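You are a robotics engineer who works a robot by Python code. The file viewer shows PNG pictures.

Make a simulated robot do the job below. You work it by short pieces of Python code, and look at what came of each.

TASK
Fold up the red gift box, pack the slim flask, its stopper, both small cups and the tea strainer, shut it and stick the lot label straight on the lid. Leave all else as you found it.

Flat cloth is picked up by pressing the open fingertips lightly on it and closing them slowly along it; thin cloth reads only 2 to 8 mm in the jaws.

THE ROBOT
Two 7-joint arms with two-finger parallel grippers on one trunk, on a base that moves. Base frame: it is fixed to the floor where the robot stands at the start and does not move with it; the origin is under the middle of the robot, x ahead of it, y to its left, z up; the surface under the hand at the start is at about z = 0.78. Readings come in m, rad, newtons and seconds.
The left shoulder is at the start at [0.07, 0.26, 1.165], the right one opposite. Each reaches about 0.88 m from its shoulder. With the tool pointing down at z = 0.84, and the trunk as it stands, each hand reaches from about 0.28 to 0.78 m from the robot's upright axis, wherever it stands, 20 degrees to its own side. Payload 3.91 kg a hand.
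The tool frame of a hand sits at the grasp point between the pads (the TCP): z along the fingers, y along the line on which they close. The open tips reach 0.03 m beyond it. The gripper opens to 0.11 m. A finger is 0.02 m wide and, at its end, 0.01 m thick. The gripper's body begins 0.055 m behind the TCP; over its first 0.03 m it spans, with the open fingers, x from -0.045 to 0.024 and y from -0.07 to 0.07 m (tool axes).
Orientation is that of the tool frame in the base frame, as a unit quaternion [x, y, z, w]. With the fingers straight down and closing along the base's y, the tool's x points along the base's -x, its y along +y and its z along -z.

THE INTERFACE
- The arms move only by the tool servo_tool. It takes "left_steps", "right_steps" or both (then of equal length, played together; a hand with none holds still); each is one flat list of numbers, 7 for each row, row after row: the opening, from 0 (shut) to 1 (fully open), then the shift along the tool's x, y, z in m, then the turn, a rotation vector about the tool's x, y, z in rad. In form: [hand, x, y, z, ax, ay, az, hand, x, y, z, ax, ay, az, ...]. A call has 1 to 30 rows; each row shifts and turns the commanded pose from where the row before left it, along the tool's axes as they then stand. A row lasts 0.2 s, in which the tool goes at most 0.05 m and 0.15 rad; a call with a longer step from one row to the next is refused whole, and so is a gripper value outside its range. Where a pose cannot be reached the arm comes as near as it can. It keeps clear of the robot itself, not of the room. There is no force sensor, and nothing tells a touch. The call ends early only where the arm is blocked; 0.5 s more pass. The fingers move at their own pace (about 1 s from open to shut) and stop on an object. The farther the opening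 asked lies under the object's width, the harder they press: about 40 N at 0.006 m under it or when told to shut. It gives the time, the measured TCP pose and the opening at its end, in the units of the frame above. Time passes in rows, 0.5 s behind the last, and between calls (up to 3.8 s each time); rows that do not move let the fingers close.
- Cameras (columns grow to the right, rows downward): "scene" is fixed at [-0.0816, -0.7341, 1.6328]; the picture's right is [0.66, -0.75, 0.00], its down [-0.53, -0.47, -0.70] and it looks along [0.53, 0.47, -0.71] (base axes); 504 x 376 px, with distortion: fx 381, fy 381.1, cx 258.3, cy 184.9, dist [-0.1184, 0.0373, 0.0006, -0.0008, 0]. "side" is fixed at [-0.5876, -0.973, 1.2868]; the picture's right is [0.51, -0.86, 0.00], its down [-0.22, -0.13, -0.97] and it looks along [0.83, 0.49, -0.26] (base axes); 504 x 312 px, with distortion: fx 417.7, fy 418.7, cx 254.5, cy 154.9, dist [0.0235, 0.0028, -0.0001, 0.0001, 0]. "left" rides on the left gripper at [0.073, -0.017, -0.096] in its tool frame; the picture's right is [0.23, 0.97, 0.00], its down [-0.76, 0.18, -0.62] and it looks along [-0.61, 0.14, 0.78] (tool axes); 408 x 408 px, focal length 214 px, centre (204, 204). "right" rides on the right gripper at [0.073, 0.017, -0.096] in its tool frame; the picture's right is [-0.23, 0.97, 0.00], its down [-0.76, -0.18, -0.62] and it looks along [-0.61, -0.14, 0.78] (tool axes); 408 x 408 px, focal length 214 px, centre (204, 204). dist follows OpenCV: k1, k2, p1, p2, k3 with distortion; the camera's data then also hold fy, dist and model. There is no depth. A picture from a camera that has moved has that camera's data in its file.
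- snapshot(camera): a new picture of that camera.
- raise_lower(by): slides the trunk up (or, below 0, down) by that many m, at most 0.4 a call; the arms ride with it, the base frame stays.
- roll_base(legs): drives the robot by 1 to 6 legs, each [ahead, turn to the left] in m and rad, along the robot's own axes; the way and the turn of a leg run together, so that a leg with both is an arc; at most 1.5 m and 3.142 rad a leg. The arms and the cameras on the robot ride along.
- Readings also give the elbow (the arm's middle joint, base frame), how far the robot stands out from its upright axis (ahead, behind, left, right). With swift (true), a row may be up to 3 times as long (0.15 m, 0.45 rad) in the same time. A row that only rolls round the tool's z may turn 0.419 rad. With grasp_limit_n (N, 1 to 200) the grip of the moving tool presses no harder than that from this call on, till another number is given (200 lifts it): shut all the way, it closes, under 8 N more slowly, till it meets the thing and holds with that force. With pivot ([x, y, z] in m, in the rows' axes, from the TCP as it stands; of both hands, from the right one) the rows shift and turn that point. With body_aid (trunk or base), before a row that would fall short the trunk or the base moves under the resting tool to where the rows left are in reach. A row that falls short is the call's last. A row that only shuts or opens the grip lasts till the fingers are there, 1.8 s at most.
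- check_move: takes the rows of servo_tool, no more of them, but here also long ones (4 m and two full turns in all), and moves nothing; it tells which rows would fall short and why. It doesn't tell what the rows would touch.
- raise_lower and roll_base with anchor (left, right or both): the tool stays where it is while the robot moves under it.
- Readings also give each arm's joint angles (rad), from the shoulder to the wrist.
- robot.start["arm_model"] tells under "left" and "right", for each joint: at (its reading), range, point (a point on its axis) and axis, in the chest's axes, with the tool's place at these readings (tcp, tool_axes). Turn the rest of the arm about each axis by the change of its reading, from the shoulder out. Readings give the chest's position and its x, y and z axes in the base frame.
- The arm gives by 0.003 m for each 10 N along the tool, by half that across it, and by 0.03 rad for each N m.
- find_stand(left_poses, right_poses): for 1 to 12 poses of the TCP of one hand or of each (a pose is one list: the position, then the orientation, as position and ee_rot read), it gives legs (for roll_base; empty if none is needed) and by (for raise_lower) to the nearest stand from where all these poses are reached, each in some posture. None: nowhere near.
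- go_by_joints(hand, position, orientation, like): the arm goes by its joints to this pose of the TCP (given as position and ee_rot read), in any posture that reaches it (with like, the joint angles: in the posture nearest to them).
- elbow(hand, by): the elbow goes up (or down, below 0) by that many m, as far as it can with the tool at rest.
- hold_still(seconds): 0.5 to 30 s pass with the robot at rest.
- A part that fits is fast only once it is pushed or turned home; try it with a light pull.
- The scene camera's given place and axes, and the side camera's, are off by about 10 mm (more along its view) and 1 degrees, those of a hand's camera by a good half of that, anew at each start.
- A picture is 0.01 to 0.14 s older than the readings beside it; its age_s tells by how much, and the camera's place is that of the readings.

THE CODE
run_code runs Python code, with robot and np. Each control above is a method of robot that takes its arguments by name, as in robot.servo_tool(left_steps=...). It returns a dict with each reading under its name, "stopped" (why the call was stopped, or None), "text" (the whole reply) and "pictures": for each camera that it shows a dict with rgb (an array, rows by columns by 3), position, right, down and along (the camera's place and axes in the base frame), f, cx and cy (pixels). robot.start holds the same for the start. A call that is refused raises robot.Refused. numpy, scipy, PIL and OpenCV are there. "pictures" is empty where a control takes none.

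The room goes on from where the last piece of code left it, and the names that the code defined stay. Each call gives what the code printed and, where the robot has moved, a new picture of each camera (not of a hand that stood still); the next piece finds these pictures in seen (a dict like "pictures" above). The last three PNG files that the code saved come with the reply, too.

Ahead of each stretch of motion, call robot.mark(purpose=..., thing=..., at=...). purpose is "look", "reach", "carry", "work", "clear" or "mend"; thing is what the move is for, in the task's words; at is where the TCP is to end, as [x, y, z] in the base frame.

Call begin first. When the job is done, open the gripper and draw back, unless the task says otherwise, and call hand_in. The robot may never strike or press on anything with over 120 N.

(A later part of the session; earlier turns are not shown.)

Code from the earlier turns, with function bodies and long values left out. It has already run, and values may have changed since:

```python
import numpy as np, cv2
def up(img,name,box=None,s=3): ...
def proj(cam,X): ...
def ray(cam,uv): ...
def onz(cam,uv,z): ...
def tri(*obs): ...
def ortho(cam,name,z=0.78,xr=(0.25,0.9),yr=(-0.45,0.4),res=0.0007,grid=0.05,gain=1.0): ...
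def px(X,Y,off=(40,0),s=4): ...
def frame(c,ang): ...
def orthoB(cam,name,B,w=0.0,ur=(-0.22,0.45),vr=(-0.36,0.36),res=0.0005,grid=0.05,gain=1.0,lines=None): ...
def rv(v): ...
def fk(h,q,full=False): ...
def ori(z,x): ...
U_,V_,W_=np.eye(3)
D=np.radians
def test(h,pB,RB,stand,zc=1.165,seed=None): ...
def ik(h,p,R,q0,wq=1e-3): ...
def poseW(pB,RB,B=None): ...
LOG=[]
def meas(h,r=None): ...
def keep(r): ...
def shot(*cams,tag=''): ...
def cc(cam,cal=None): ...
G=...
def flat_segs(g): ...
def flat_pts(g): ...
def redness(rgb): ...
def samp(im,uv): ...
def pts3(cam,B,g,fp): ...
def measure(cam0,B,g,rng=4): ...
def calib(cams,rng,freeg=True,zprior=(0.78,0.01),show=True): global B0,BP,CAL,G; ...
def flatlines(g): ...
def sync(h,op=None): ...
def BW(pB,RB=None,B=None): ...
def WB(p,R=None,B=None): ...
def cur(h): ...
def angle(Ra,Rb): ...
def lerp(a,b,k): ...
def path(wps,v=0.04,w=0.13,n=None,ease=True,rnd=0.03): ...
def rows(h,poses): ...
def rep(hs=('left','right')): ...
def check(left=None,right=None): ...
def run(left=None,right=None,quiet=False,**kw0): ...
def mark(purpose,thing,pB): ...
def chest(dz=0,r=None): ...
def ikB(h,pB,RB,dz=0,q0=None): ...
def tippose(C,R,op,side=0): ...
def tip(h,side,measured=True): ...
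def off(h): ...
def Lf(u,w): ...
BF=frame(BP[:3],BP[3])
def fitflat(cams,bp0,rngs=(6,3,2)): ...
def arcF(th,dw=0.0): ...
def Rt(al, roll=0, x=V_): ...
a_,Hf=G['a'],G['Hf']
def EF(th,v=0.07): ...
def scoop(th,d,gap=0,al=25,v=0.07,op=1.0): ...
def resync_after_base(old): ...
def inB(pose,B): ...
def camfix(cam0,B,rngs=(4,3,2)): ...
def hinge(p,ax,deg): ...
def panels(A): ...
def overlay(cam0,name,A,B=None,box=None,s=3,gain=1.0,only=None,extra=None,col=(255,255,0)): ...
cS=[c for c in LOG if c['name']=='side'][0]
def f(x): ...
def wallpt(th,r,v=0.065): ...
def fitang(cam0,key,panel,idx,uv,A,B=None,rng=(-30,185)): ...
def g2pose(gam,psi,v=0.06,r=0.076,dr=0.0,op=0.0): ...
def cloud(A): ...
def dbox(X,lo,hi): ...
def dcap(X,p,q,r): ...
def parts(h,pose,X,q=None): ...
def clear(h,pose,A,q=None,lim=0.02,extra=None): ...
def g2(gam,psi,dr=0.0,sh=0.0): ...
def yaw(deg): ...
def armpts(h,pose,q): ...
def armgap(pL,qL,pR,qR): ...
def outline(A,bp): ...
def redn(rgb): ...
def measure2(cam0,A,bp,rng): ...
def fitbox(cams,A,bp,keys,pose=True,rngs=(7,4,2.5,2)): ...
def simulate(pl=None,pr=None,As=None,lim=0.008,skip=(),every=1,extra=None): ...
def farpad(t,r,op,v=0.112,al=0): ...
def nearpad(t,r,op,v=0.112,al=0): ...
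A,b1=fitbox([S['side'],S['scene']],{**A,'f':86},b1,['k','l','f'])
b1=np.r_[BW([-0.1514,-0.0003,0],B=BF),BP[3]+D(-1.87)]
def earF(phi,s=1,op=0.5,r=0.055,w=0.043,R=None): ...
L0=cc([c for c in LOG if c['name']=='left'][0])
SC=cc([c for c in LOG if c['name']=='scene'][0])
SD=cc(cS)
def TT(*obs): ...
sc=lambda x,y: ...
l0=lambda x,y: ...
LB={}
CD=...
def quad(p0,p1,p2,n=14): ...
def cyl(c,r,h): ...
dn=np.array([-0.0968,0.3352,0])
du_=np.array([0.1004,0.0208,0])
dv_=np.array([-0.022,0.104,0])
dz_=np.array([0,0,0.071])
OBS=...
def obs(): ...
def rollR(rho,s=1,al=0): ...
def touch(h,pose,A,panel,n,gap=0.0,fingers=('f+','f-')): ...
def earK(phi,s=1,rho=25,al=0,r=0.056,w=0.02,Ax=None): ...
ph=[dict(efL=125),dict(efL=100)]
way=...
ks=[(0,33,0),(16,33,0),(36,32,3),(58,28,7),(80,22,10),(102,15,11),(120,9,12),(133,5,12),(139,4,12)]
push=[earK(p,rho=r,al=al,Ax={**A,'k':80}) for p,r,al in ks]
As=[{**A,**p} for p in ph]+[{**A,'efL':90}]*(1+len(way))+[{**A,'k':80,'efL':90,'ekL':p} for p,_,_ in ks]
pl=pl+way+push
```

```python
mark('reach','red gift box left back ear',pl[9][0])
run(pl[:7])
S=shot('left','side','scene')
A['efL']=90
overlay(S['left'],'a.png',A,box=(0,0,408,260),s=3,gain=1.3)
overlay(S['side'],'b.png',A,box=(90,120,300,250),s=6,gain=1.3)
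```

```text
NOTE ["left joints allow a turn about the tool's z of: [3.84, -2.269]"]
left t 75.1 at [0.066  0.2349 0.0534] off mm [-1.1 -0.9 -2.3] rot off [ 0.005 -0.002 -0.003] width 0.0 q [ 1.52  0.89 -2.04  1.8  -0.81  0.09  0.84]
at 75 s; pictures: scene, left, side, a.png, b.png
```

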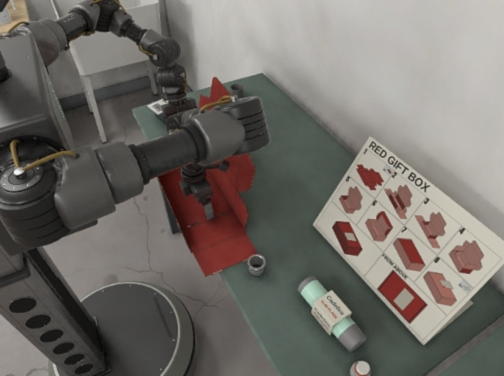

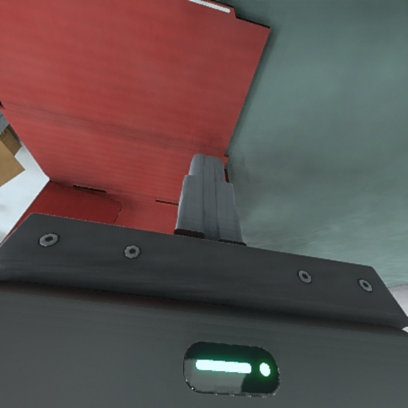

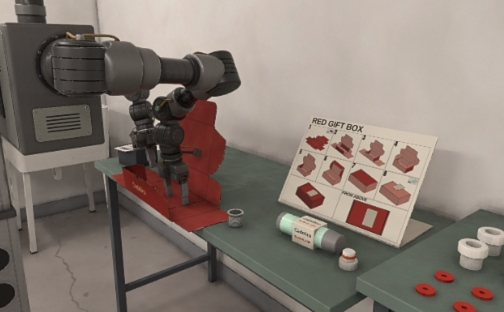

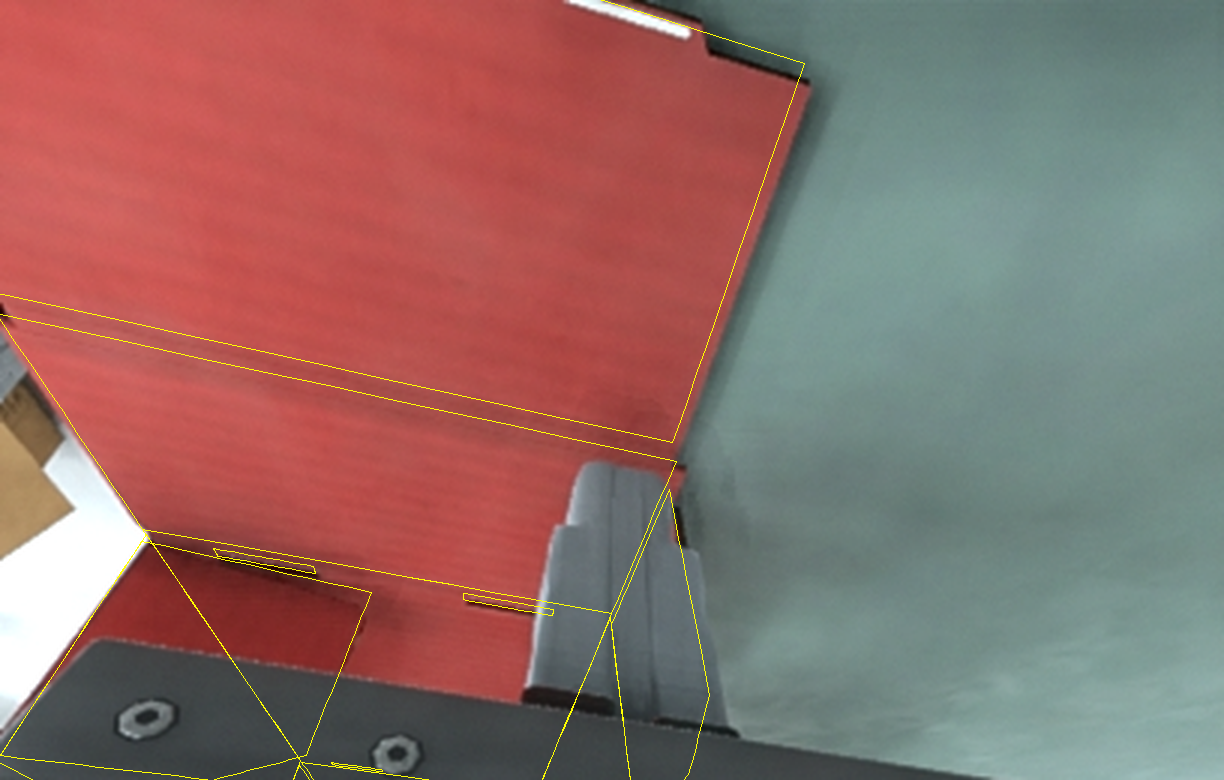

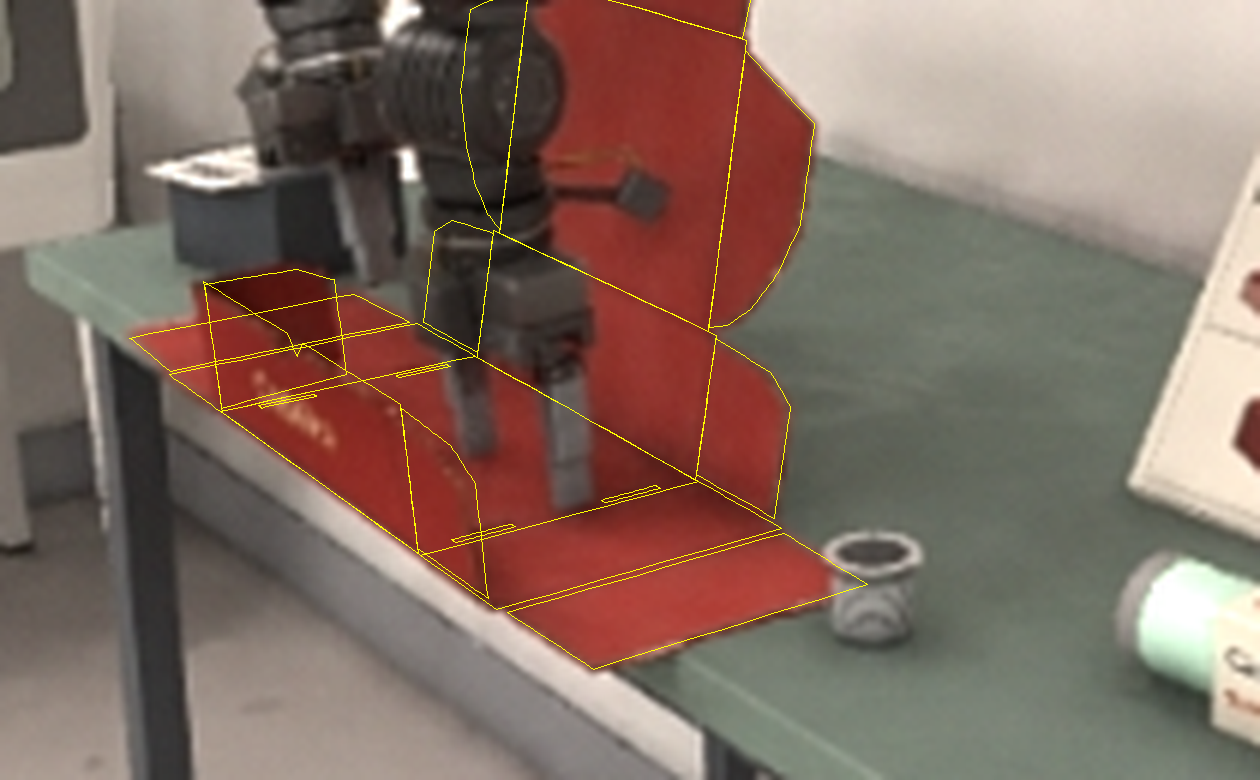

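```python
mark('work','red gift box left back ear',pl[-1][0])
run(pl[7:])
S=shot('left','side','scene')
A,b2=fitbox([S['side'],S['scene']],{**A,'ekL':137,'f':83},b1,['k','l','f'],pose=False)
overlay(S['left'],'a.png',A,box=(0,0,408,260),s=3,gain=1.3)
overlay(S['side'],'b.png',A,box=(90,60,300,250),s=6,gain=1.3)
```

```text
NOTE ["left joints allow a turn about the tool's z of: [4.538, -1.571]"]
left t 77.8 at [0.0342 0.1018 0.0489] off mm [-2.5  1.5 -0.8] rot off [-0.001 -0.003  0.002] width 0.0 q [ 1.49  0.46 -2.05  2.08 -1.06 -0.51  1.5 ]
fit [('side', 163), ('scene', 136)] at [-0.1514 -0.0003] turn -1.87 {'k': '84.8+-0.5', 'l': '0.0+-0.8', 'f': '81.9+-0.7'}
at 78 s; pictures: scene, left, side, a.png, b.png
```

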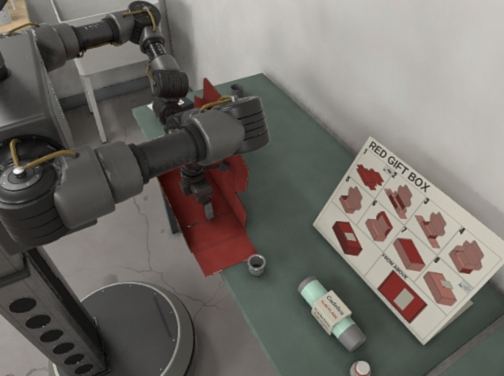

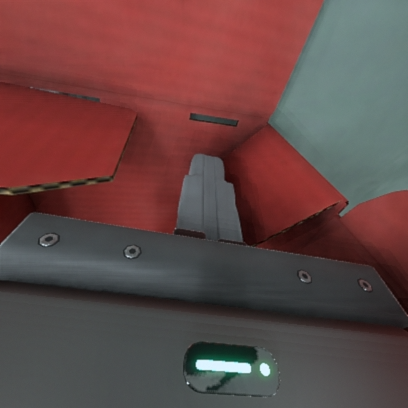

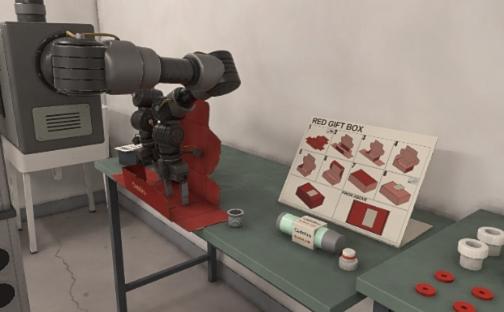

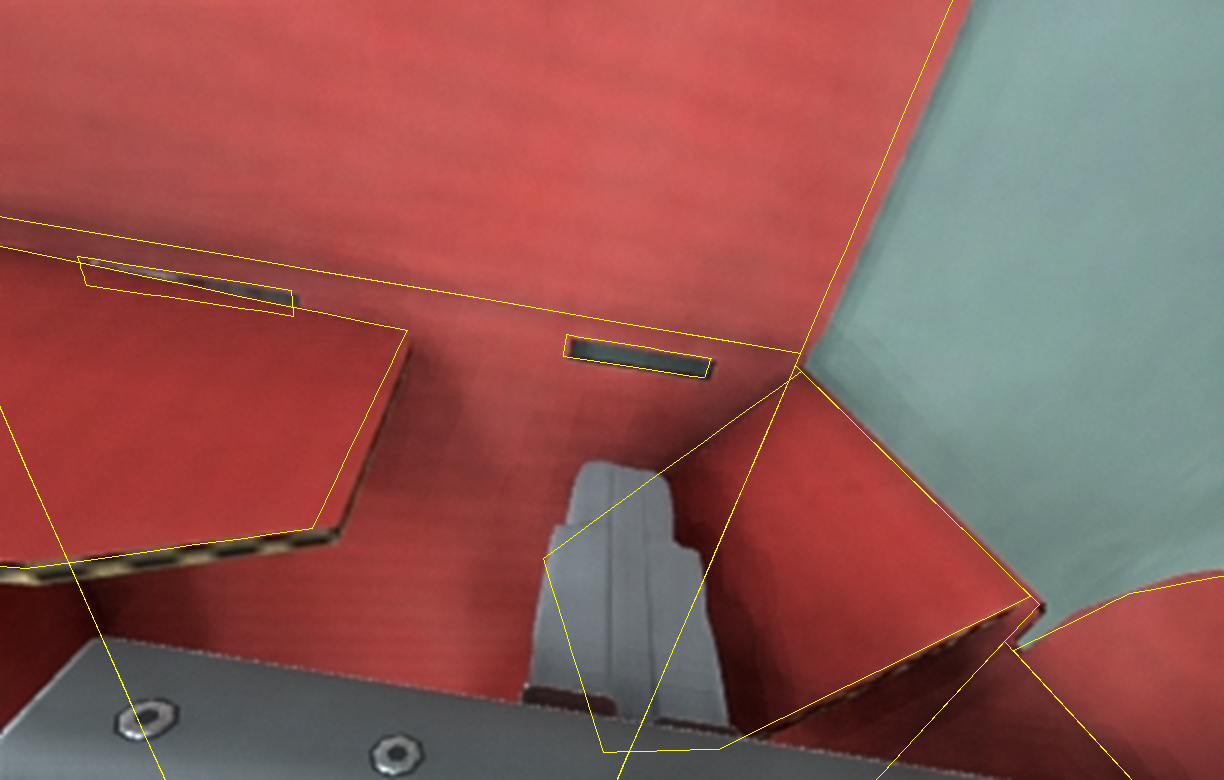

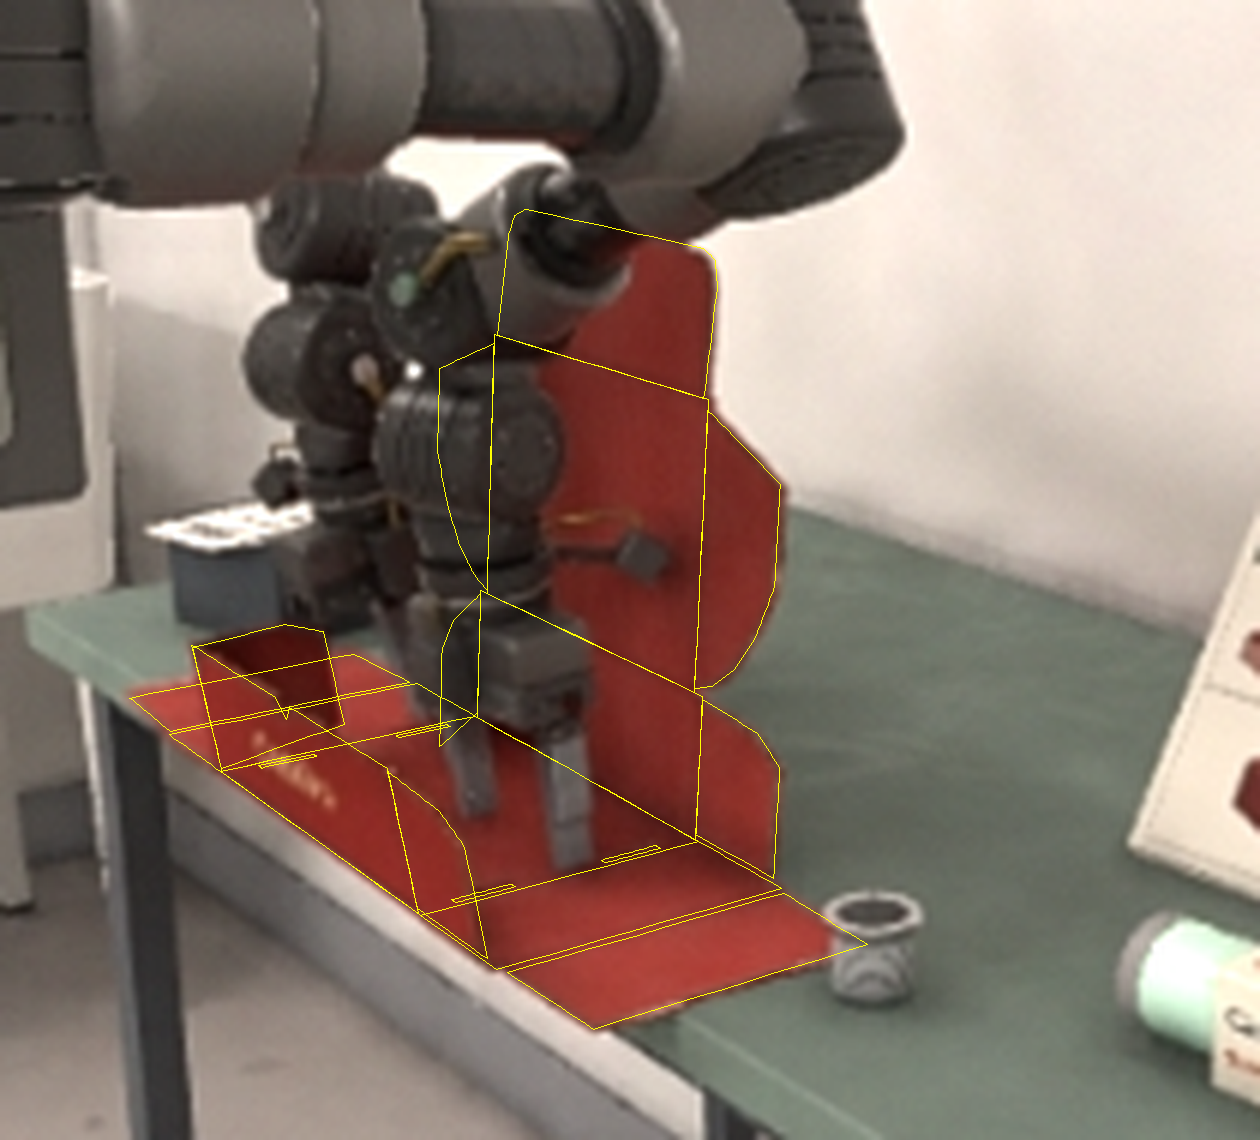

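```python
b_,Hs,Hi=G['b'],G['Hs'],G['Hi']+G['sp']
def sideR(rho,s=1,al=0): return Rt(al,s*rho,U_)      # closing line along v, camera toward the lid; top leaning outward by rho
def chain(sig,io,r,s=1,u=0.0,lift=0.0):
    t=D(sig);q=D(sig+io);S_=np.array([b_+Hs*np.cos(t),0.001+Hs*np.sin(t)])
    m=D(sig+io/2);S_=S_+G['sp']*np.array([np.cos(m),np.sin(m)])
    P_=S_+(r-G['sp'])*np.array([np.cos(q),np.sin(q)])+lift*np.array([np.sin(q),-np.cos(q)])
    return np.array([u,s*P_[0],P_[1]])
def outer(T,rho,op,s=1,al=0): return tippose(T,sideR(rho,s,al),op,-s)     # the tool's y points along -v
def sscoop(sig,d,gap,s=1,u=-0.072,rho=22):
    R=sideR(rho,s);return outer(chain(sig,min(0.9*sig,48),Hi,s,u)+d*R[:,2]-s*gap*R[:,1],rho,1.0,s)
A.update(k=85,l=0,f=84,efL=90,ekL=90)
ex=[earK(p,rho=r,al=al,Ax=A) for p,r,al in((128,6,12),(105,10,11),(80,14,9))]
pre=sscoop(0,-0.018,0.007)
go=path([ex[-1],(np.array([-0.02,0.215,0.066]),rv([0,0,D(-35)])@rollR(17),0.5),pre],v=0.035,w=0.14,rnd=0.02,ease=False)
dip=[sscoop(0,0.004,0.006),sscoop(0,0.022,0.005),sscoop(0,0.030,0.003)]
sg=[2,6,12,19,27,36];lift=[sscoop(s_,d,0,u=u) for s_,d,u in zip(sg,(0.03,0.029,0.028,0.027,0.028,0.03),(-0.072,-0.072,-0.071,-0.068,-0.064,-0.06))]
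kf=[(48,43,0.054,21,0.85,-0.055),(60,48,0.053,20,0.7,-0.05),(72,48,0.052,18,0.55,-0.045),(83,48,0.052,16,0.42,-0.04),(90,54,0.053,15,0.36,-0.035),(90,68,0.055,14,0.36,-0.03),(90,82,0.056,13,0.36,-0.028)]
over=[outer(chain(s_,io,r,1,u,0.001),rho,op) for s_,io,r,rho,op,u in kf]
pl=ex+go+dip+lift+over
As=[{**A,'ekL':p} for p in(128,105,90)]+[A]*(len(go)+3)+[{**A,'sL':s_,'iL':0.9*s_} for s_ in sg]+[{**A,'sL':k[0],'iL':k[1]} for k in kf]
print(len(ex),len(go));simulate(pl,None,As,lim=0.015,extra=obs());check(pl)
```

```text
3 12
0 gap 0.088  l [0.029 0.11  0.05 ] [(1, 'f+', 'ekL'), (5, 'body', 'dL'), (5, 'f-', 'ekL'), (6, 'body', 'l')]
1 gap 0.115  l [0.025 0.133 0.05 ] [(1, 'f+', 'ekL'), (3, 'f-', 'ekL'), (6, 'body', 'dL'), (9, 'body', 'l')]
2 gap 0.144  l [0.032 0.157 0.05 ] [(0, 'body', 'dL'), (10, 'f+', 'ekL'), (10, 'f-', 'ekL')]
3 gap 0.158  l [0.021 0.169 0.053] [(7, 'body', 'dL')]
4 gap 0.167  l [0.009 0.182 0.057] []
5 gap 0.172  l [-0.002  0.195  0.06 ] []
6 gap 0.177  l [-0.013  0.207  0.064] []
7 gap 0.181  l [-0.023  0.218  0.066] []
8 gap 0.185  l [-0.03   0.226  0.066] []
9 gap 0.190  l [-0.037  0.234  0.065] []
10 gap 0.197  l [-0.044  0.242  0.065] []
11 gap 0.206  l [-0.051  0.25   0.065] []
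12 gap 0.216  l [-0.058  0.258  0.064] []
13 gap 0.227  l [-0.065  0.265  0.064] []
14 gap 0.240  l [-0.072  0.273  0.063] [(14, 'f-', 'table')]
15 gap 0.229  l [-0.072  0.264  0.043] [(6, 'f-', 'iL'), (8, 'f-', 'table')]
16 gap 0.220  l [-0.072  0.257  0.027] [(5, 'f-', 'iL'), (7, 'f-', 'table')]
17 gap 0.215  l [-0.072  0.252  0.02 ] [(3, 'f-', 'iL'), (7, 'f-', 'table'), (13, 'f+', 'sL')]
18 gap 0.212  l [-0.072  0.249  0.03 ] [(0, 'f-', 'iL'), (7, 'f-', 'table')]
19 gap 0.213  l [-0.072  0.247  0.048] [(0, 'f-', 'iL'), (9, 'f-', 'table')]
20 gap 0.211  l [-0.071  0.241  0.073] [(0, 'f-', 'iL')]
21 gap 0.207  l [-0.068  0.23   0.1  ] [(0, 'f-', 'iL')]
22 gap 0.197  l [-0.064  0.21   0.126] [(0, 'f-', 'iL')]
23 gap 0.167  l [-0.06   0.181  0.148] [(0, 'f-', 'iL')]
24 gap 0.139  l [-0.055  0.157  0.16 ] [(1, 'f-', 'iL')]
25 gap 0.115  l [-0.05   0.135  0.164] [(1, 'f-', 'iL')]
26 gap 0.093  l [-0.045  0.116  0.163] [(2, 'f-', 'iL')]
27 gap 0.073  l [-0.04   0.098  0.159] [(2, 'f-', 'iL')]
28 gap 0.055  l [-0.035  0.081  0.151] [(2, 'f-', 'iL'), (9, 'f+', 'iL')]
29 gap 0.045  l [-0.03   0.073  0.141] [(1, 'f-', 'iL'), (10, 'f+', 'iL')]
30 gap 0.037  l [-0.028  0.067  0.129] [(0, 'f-', 'iL'), (11, 'f+', 'iL')]
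CHECK: every row is in reach
at 78 s; pictures: scene, side
```

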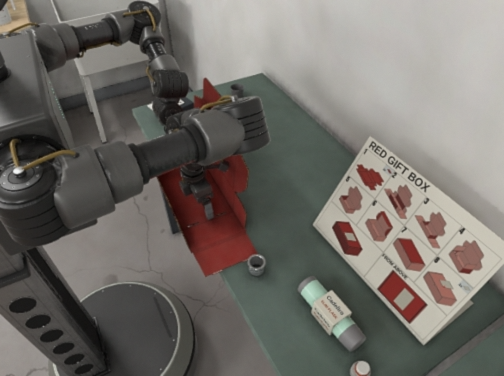

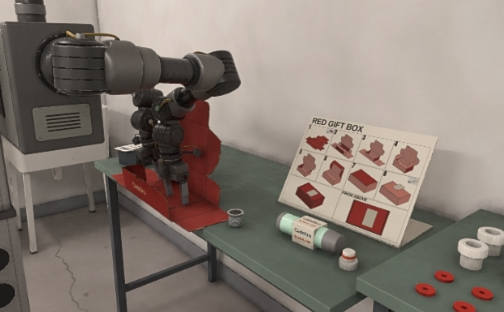

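```python
import inspect
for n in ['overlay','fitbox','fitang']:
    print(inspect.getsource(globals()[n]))
for nm,l in (('ex',ex),('go',go),('dip',dip),('lift',lift),('over',over)):
    print(nm)
    for p,R,o in l:
        print('  ',np.round(p,4),'z',np.round(R[:,2],2),'x',np.round(R[:,0],2),'op',round(o,2),'tips',np.round(p+0.03*R[:,2]+o*0.055*R[:,1],3),np.round(p+0.03*R[:,2]-o*0.055*R[:,1],3))
rep()
print(OBS)
```

```text
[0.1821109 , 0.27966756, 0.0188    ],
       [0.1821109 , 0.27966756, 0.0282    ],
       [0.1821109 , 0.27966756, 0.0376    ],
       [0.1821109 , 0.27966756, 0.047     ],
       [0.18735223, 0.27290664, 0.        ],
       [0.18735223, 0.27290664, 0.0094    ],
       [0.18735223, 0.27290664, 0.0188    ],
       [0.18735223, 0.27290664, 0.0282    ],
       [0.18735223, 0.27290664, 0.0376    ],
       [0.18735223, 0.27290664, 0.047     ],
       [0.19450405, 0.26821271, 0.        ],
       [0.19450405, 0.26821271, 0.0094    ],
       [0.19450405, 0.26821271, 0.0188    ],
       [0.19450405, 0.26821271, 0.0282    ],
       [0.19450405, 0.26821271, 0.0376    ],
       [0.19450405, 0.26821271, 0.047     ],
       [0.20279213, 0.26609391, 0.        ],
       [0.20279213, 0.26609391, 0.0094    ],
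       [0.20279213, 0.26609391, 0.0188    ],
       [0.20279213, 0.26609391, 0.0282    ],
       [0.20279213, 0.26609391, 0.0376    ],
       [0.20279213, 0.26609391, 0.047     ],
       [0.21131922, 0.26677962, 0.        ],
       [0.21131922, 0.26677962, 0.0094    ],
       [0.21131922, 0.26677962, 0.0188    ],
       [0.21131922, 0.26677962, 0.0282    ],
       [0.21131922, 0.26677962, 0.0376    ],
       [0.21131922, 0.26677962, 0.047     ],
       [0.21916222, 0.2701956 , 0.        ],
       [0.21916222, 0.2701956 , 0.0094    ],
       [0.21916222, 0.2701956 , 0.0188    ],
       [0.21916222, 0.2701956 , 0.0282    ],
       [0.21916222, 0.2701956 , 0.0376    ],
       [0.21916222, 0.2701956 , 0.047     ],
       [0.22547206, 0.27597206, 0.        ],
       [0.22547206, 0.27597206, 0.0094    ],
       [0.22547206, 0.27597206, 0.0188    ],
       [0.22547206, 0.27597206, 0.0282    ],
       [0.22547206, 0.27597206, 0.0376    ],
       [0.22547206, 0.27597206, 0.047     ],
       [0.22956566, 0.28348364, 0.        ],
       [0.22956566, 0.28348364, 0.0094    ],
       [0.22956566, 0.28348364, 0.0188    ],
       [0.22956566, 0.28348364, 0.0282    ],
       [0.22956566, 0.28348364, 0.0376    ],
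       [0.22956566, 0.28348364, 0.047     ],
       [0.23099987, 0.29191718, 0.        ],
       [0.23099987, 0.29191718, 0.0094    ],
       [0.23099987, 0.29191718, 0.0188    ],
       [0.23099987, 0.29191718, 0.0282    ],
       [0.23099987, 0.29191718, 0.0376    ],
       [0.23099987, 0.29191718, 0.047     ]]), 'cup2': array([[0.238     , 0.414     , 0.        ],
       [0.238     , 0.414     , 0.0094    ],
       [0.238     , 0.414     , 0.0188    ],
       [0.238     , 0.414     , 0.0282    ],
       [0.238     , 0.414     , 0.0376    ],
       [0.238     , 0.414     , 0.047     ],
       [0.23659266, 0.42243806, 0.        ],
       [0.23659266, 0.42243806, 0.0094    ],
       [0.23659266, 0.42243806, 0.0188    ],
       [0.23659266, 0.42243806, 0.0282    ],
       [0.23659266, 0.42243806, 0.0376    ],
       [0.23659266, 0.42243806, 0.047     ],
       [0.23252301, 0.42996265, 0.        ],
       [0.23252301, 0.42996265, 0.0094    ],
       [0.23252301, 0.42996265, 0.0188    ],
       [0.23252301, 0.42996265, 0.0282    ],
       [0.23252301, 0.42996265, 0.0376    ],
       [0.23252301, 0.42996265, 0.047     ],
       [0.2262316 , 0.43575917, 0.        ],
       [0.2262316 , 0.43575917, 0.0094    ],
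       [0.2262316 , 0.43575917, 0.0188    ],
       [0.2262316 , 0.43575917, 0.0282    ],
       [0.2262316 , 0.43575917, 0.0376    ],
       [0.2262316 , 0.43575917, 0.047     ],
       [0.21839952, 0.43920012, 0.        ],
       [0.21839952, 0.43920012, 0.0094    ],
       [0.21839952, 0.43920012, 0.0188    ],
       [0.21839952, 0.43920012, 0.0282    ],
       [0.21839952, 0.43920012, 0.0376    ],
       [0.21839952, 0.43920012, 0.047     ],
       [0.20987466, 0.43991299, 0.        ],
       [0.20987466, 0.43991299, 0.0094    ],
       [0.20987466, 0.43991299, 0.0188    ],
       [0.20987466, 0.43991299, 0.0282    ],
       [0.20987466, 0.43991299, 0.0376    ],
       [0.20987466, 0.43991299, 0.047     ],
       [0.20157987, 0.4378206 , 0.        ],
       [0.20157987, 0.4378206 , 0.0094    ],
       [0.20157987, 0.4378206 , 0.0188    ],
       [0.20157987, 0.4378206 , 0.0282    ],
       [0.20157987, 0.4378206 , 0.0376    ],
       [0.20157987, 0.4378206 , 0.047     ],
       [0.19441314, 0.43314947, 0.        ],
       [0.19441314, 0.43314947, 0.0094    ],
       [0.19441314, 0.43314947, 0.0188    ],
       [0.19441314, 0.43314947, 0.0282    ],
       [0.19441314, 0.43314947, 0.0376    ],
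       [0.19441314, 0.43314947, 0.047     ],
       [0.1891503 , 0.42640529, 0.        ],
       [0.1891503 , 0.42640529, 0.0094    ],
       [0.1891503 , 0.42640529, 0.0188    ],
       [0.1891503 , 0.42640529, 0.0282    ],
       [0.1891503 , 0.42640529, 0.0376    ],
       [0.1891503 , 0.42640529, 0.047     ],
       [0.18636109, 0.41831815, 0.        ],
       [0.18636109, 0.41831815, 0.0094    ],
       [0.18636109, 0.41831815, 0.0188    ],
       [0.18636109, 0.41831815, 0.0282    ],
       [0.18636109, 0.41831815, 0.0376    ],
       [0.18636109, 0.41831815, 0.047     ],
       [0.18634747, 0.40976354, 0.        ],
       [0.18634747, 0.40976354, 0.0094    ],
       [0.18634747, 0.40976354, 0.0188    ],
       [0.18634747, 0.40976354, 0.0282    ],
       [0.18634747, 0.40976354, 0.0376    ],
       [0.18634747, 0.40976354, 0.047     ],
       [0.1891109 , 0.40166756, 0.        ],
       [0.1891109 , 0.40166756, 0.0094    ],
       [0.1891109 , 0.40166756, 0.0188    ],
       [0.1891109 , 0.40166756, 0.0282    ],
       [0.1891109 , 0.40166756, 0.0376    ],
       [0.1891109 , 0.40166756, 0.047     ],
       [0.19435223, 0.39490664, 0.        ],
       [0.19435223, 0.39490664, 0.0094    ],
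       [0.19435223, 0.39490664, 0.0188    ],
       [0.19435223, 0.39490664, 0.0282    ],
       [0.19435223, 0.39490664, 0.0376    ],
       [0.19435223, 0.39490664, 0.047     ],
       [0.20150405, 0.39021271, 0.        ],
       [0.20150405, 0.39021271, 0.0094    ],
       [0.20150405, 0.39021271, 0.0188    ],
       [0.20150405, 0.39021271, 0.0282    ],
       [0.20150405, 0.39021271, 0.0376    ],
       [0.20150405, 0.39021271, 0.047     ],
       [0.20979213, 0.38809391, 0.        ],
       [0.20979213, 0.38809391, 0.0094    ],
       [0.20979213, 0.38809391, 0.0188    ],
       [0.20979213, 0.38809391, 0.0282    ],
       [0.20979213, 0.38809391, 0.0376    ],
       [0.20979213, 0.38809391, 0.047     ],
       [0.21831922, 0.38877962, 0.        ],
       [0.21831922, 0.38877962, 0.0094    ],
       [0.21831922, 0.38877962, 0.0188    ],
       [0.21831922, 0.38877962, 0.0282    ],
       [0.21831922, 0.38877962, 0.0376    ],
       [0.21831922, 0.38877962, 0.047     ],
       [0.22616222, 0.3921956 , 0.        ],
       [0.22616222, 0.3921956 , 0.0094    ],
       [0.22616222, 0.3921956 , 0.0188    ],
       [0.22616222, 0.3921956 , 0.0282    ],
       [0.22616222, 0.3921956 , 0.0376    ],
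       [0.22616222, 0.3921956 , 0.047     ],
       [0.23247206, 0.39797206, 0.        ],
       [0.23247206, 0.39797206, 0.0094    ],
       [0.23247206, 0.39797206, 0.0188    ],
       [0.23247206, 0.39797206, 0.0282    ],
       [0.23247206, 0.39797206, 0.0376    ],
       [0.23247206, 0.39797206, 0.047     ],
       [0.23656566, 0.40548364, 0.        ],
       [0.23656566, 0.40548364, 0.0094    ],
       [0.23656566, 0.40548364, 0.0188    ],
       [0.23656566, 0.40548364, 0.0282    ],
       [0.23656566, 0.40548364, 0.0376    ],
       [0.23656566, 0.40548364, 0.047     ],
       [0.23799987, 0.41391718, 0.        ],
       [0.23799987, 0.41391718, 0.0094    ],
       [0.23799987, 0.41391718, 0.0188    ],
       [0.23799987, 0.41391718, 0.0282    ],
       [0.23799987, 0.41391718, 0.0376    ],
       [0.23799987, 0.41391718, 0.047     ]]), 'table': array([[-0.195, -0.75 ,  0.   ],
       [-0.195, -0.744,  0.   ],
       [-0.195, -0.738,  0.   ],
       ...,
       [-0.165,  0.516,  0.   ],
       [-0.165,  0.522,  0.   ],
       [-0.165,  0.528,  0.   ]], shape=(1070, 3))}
at 78 s; pictures: none, as the robot has not moved
```

```python
for nm,l in (('ex',ex),('go',go),('dip',dip),('lift',lift),('over',over)):
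    print(nm)
    for p,R,o in l:
        print('  ',np.round(p,4),'z',np.round(R[:,2],2),'x',np.round(R[:,0],2),'op',round(o,2),'tips',np.round(p+0.03*R[:,2]+o*0.055*R[:,1],3),np.round(p+0.03*R[:,2]-o*0.055*R[:,1],3))
rep()
print(list(OBS))
```

```text
ex
   [0.0286 0.1105 0.0497] z [ 0.21 -0.1  -0.97] x [ 0.02  0.99 -0.1 ] op 0.0 tips [0.035 0.107 0.021] [0.035 0.107 0.021]
   [0.0254 0.1333 0.0497] z [ 0.19 -0.17 -0.97] x [ 0.03  0.98 -0.17] op 0.0 tips [0.031 0.128 0.021] [0.031 0.128 0.021]
   [0.0317 0.1568 0.0496] z [ 0.15 -0.24 -0.96] x [ 0.04  0.97 -0.24] op 0.0 tips [0.036 0.15  0.021] [0.036 0.15  0.021]
go
   [0.0205 0.1694 0.0531] z [ 0.08 -0.26 -0.96] x [ 0.16  0.96 -0.24] op 0.11 tips [0.029 0.161 0.025] [0.017 0.162 0.024]
   [0.0093 0.182  0.0567] z [ 0.01 -0.27 -0.96] x [ 0.27  0.93 -0.25] op 0.22 tips [0.021 0.171 0.029] [-0.002  0.177  0.027]
   [-0.0018  0.1945  0.0602] z [-0.06 -0.26 -0.96] x [ 0.38  0.88 -0.26] op 0.32 tips [0.013 0.18  0.032] [-0.02   0.194  0.03 ]
   [-0.013   0.2071  0.0638] z [-0.13 -0.25 -0.96] x [ 0.49  0.83 -0.28] op 0.43 tips [0.004 0.188 0.035] [-0.037  0.212  0.035]
   [-0.0226  0.2179  0.0658] z [-0.16 -0.24 -0.96] x [ 0.59  0.75 -0.29] op 0.53 tips [-0.004  0.193  0.038] [-0.05   0.228  0.036]
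   [-0.0297  0.2259  0.0655] z [-0.13 -0.25 -0.96] x [ 0.69  0.67 -0.27] op 0.59 tips [-0.01   0.196  0.04 ] [-0.057  0.241  0.034]
   [-0.0367  0.2338  0.0652] z [-0.1  -0.27 -0.96] x [ 0.78  0.57 -0.24] op 0.66 tips [-0.017  0.198  0.042] [-0.062  0.254  0.031]
   [-0.0438  0.2417  0.0648] z [-0.07 -0.28 -0.96] x [ 0.86  0.47 -0.21] op 0.73 tips [-0.026  0.2    0.045] [-0.066  0.267  0.028]
   [-0.0508  0.2497  0.0645] z [-0.05 -0.3  -0.95] x [ 0.92  0.36 -0.16] op 0.8 tips [-0.035  0.202  0.047] [-0.069  0.279  0.025]
   [-0.0579  0.2576  0.0642] z [-0.03 -0.32 -0.95] x [ 0.96  0.24 -0.11] op 0.86 tips [-0.046  0.204  0.05 ] [-0.071  0.291  0.021]
   [-0.0649  0.2655  0.0638] z [-0.01 -0.35 -0.94] x [ 0.99  0.12 -0.06] op 0.93 tips [-0.059  0.207  0.053] [-0.072  0.303  0.018]
   [-0.072   0.2734  0.0635] z [-0.   -0.37 -0.93] x [ 1. -0.  0.] op 1.0 tips [-0.072  0.211  0.056] [-0.072  0.313  0.015]
dip
   [-0.072   0.2643  0.0435] z [ 0.   -0.37 -0.93] x [1. 0. 0.] op 1.0 tips [-0.072  0.202  0.036] [-0.072  0.304 -0.005]
   [-0.072   0.2566  0.0271] z [ 0.   -0.37 -0.93] x [1. 0. 0.] op 1.0 tips [-0.072  0.194  0.02 ] [-0.072  0.296 -0.021]
   [-0.072   0.2517  0.0205] z [ 0.   -0.37 -0.93] x [1. 0. 0.] op 1.0 tips [-0.072  0.189  0.013] [-0.072  0.291 -0.028]
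lift
   [-0.072   0.2487  0.03  ] z [ 0.   -0.37 -0.93] x [1. 0. 0.] op 1.0 tips [-0.072  0.186  0.023] [-0.072  0.288 -0.018]
   [-0.072   0.2472  0.0476] z [ 0.   -0.37 -0.93] x [1. 0. 0.] op 1.0 tips [-0.072  0.185  0.04 ] [-0.072  0.287 -0.001]
   [-0.071   0.2415  0.0729] z [ 0.   -0.37 -0.93] x [1. 0. 0.] op 1.0 tips [-0.071  0.179  0.066] [-0.071  0.281  0.025]
   [-0.068   0.2298  0.1004] z [ 0.   -0.37 -0.93] x [1. 0. 0.] op 1.0 tips [-0.068  0.168  0.093] [-0.068  0.27   0.052]
   [-0.064   0.2098  0.1261] z [ 0.   -0.37 -0.93] x [1. 0. 0.] op 1.0 tips [-0.064  0.148  0.119] [-0.064  0.25   0.078]
   [-0.06    0.1811  0.148 ] z [ 0.   -0.37 -0.93] x [1. 0. 0.] op 1.0 tips [-0.06   0.119  0.141] [-0.06   0.221  0.1  ]
over
   [-0.055   0.1572  0.1604] z [ 0.   -0.36 -0.93] x [1. 0. 0.] op 0.85 tips [-0.055  0.103  0.149] [-0.055  0.19   0.116]
   [-0.05    0.1351  0.1644] z [ 0.   -0.34 -0.94] x [1. 0. 0.] op 0.7 tips [-0.05   0.089  0.149] [-0.05   0.161  0.123]
   [-0.045   0.116   0.1632] z [ 0.   -0.31 -0.95] x [1. 0. 0.] op 0.55 tips [-0.045  0.078  0.144] [-0.045  0.136  0.125]
   [-0.04    0.0978  0.1588] z [ 0.   -0.28 -0.96] x [1. 0. 0.] op 0.42 tips [-0.04   0.067  0.136] [-0.04   0.112  0.124]
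   [-0.035   0.0814  0.151 ] z [ 0.   -0.26 -0.97] x [1. 0. 0.] op 0.36 tips [-0.035  0.054  0.127] [-0.035  0.093  0.117]
   [-0.03    0.0725  0.1412] z [ 0.   -0.24 -0.97] x [1. 0. 0.] op 0.36 tips [-0.03   0.046  0.117] [-0.03   0.084  0.107]
   [-0.028   0.067   0.1293] z [ 0.   -0.22 -0.97] x [1. 0. 0.] op 0.36 tips [-0.028  0.041  0.104] [-0.028  0.08   0.096]
left t 77.8 at [0.0342 0.1018 0.0489] off mm [-2.5  1.5 -0.8] rot off [-0.001 -0.003  0.002] width 0.0 q [ 1.49  0.46 -2.05  2.08 -1.06 -0.51  1.5 ]
right t 77.8 at [ 0.0036 -0.0773  0.0349] off mm [-2.2 -0.2  9. ] rot off [-0.005 -0.005 -0.002] width 0.0878 q [ 1.52 -0.09 -2.1   1.8  -1.09 -0.25  0.28]
['label', 'disp', 'card', 'strainer', 'cup1', 'cup2', 'table']
at 78 s; pictures: none, as the robot has not moved
```

```python
mark('reach','left side flap of the gift box',dip[-1][0])
run(left=ex+go)
S=shot('scene','side','left')
A['ekL']=90
overlay(S['scene'],'a.png',A,box=(100,40,400,300),s=4)
overlay(S['side'],'b.png',A,box=(130,60,380,280),s=4)
overlay(S['left'],'c.png',A,s=2)
```

```text
NOTE ["left joints allow a turn about the tool's z of: [2.094, -3.665]"]
left t 81.3 at [-0.0744  0.2736  0.063 ] off mm [-2.4  0.2 -0.5] rot off [-0.001  0.001  0.003] width 0.11 q [ 1.51  1.23 -2.15  2.17 -0.76 -0.09 -0.81]
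at 81 s; pictures: scene, left, side, a.png, b.png, c.png
```

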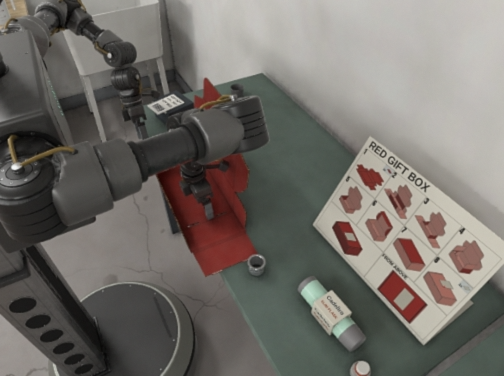

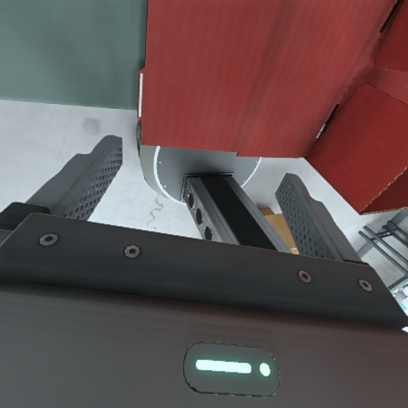

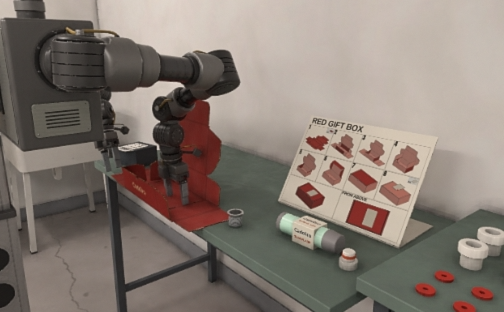

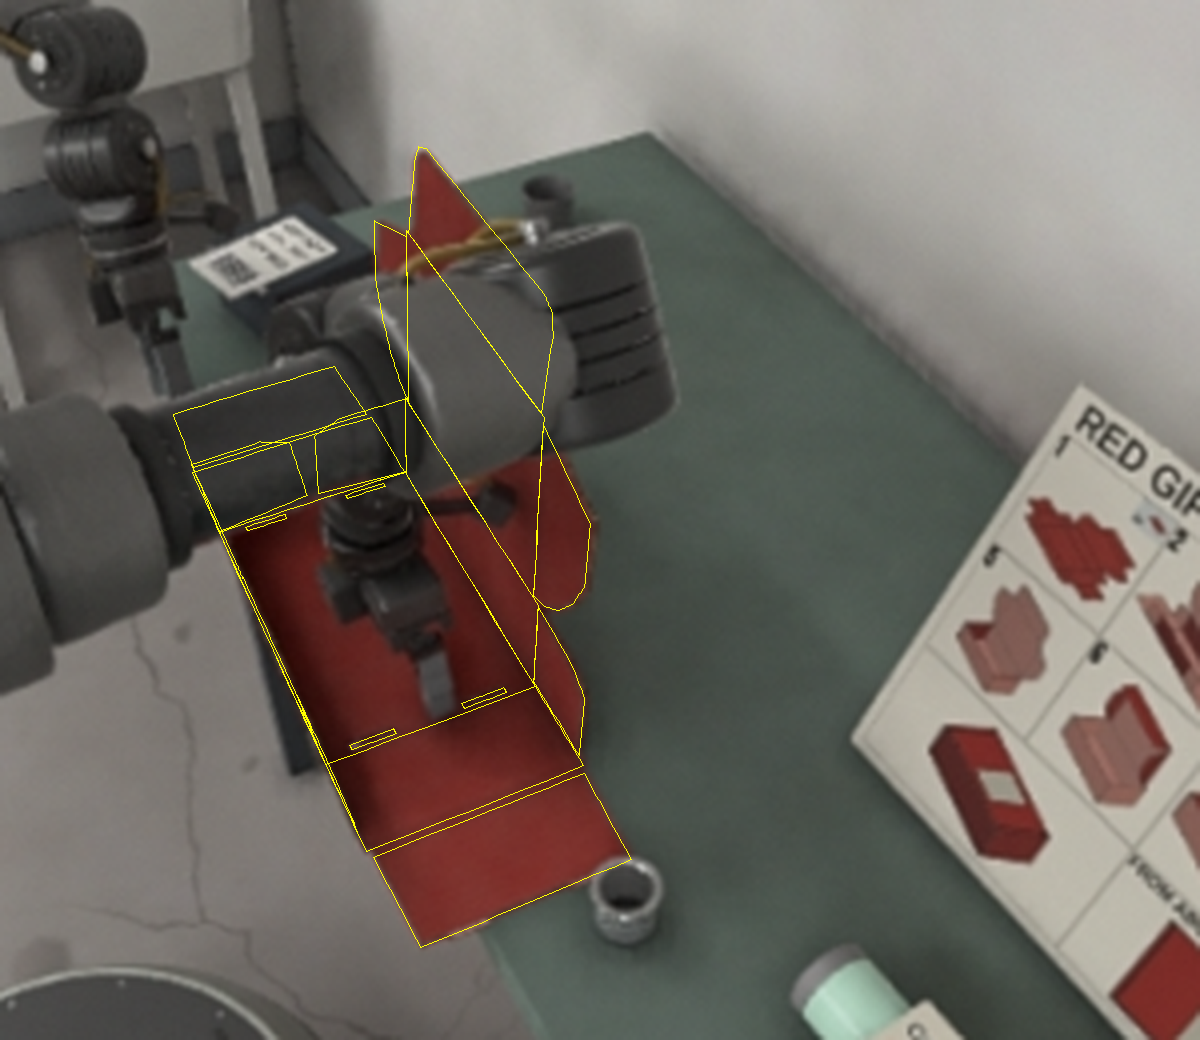

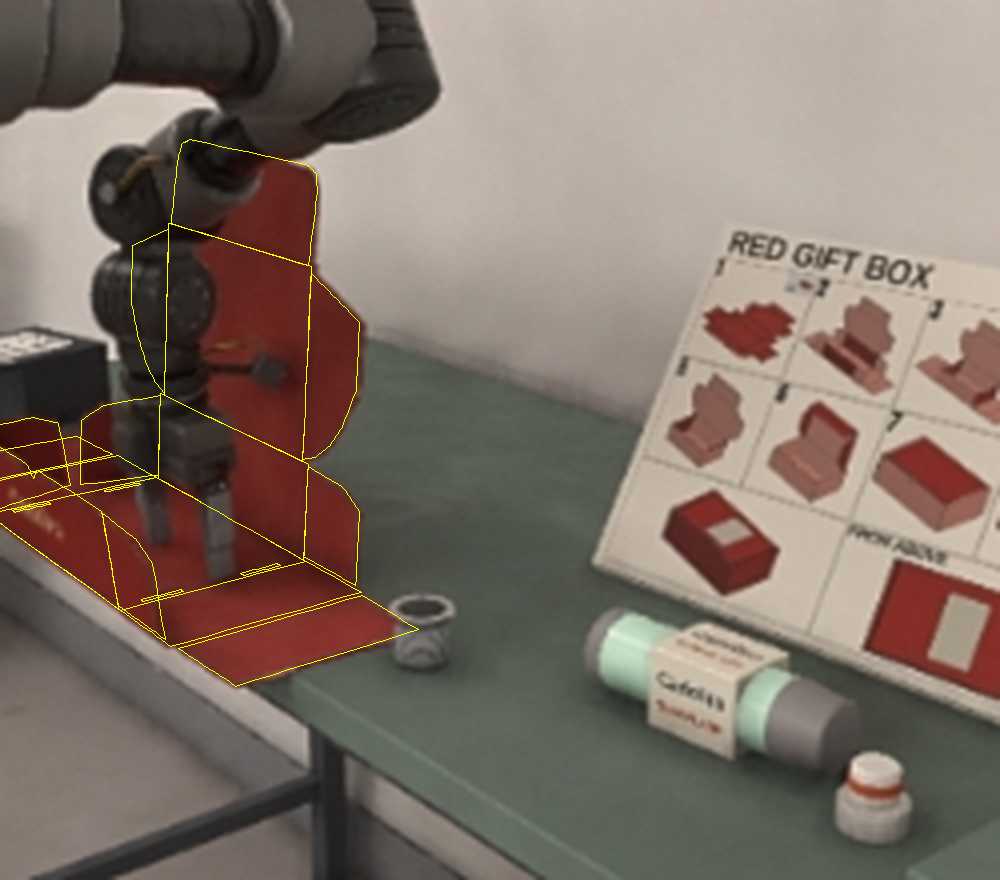

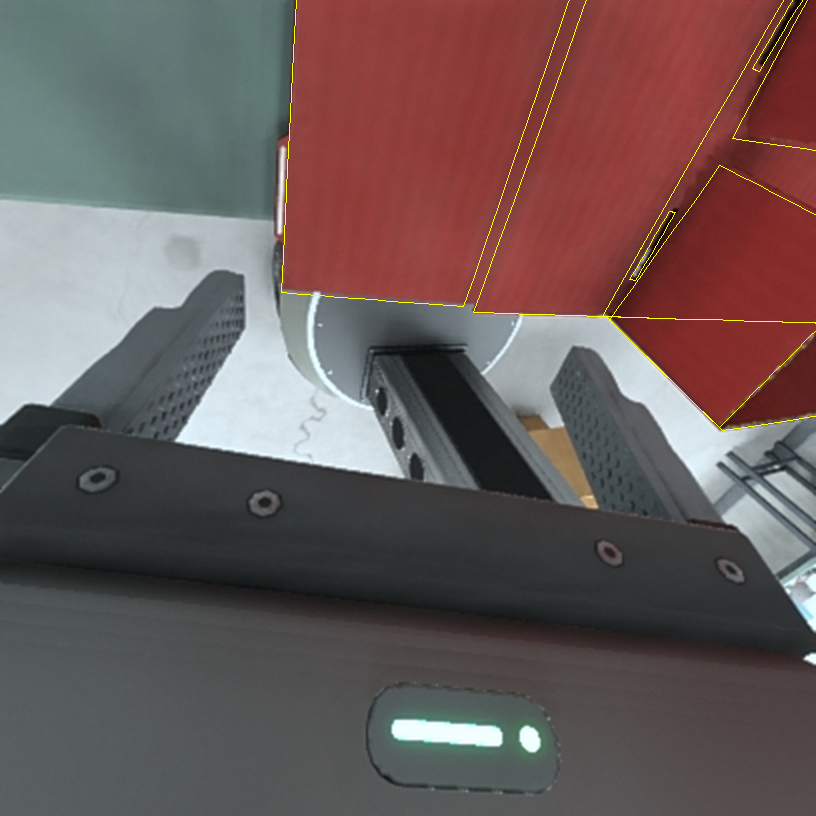

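```python
mark('work','left side flap of the gift box',lift[-1][0])
run(left=dip+lift)
S=shot('scene','side','left')
A2={**A,'sL':55,'iL':45}
overlay(S['scene'],'a.png',A2,box=(100,40,400,300),s=4)
overlay(S['side'],'b.png',A2,box=(80,60,330,280),s=4)
overlay(S['left'],'c.png',A2,s=2)
rep()
```

```text
NOTE ["left joints allow a turn about the tool's z of: [2.618, -3.316]"]
left t 83.6 at [-0.0608  0.1815  0.1461] off mm [-0.8  0.4 -1.9] rot off [0.005 0.002 0.005] width 0.11 q [ 1.72  1.02 -2.05  2.42 -0.9  -0.11 -0.3 ]
left t 83.6 at [-0.0608  0.1815  0.1461] off mm [-0.8  0.4 -1.9] rot off [0.005 0.002 0.005] width 0.11 q [ 1.72  1.02 -2.05  2.42 -0.9  -0.11 -0.3 ]
right t 83.6 at [ 0.0037 -0.0772  0.0348] off mm [-2.1 -0.1  8.9] rot off [-0.    -0.006 -0.006] width 0.0879 q [ 1.52 -0.09 -2.1   1.8  -1.09 -0.25  0.28]
at 84 s; pictures: scene, left, side, a.png, b.png, c.png
```

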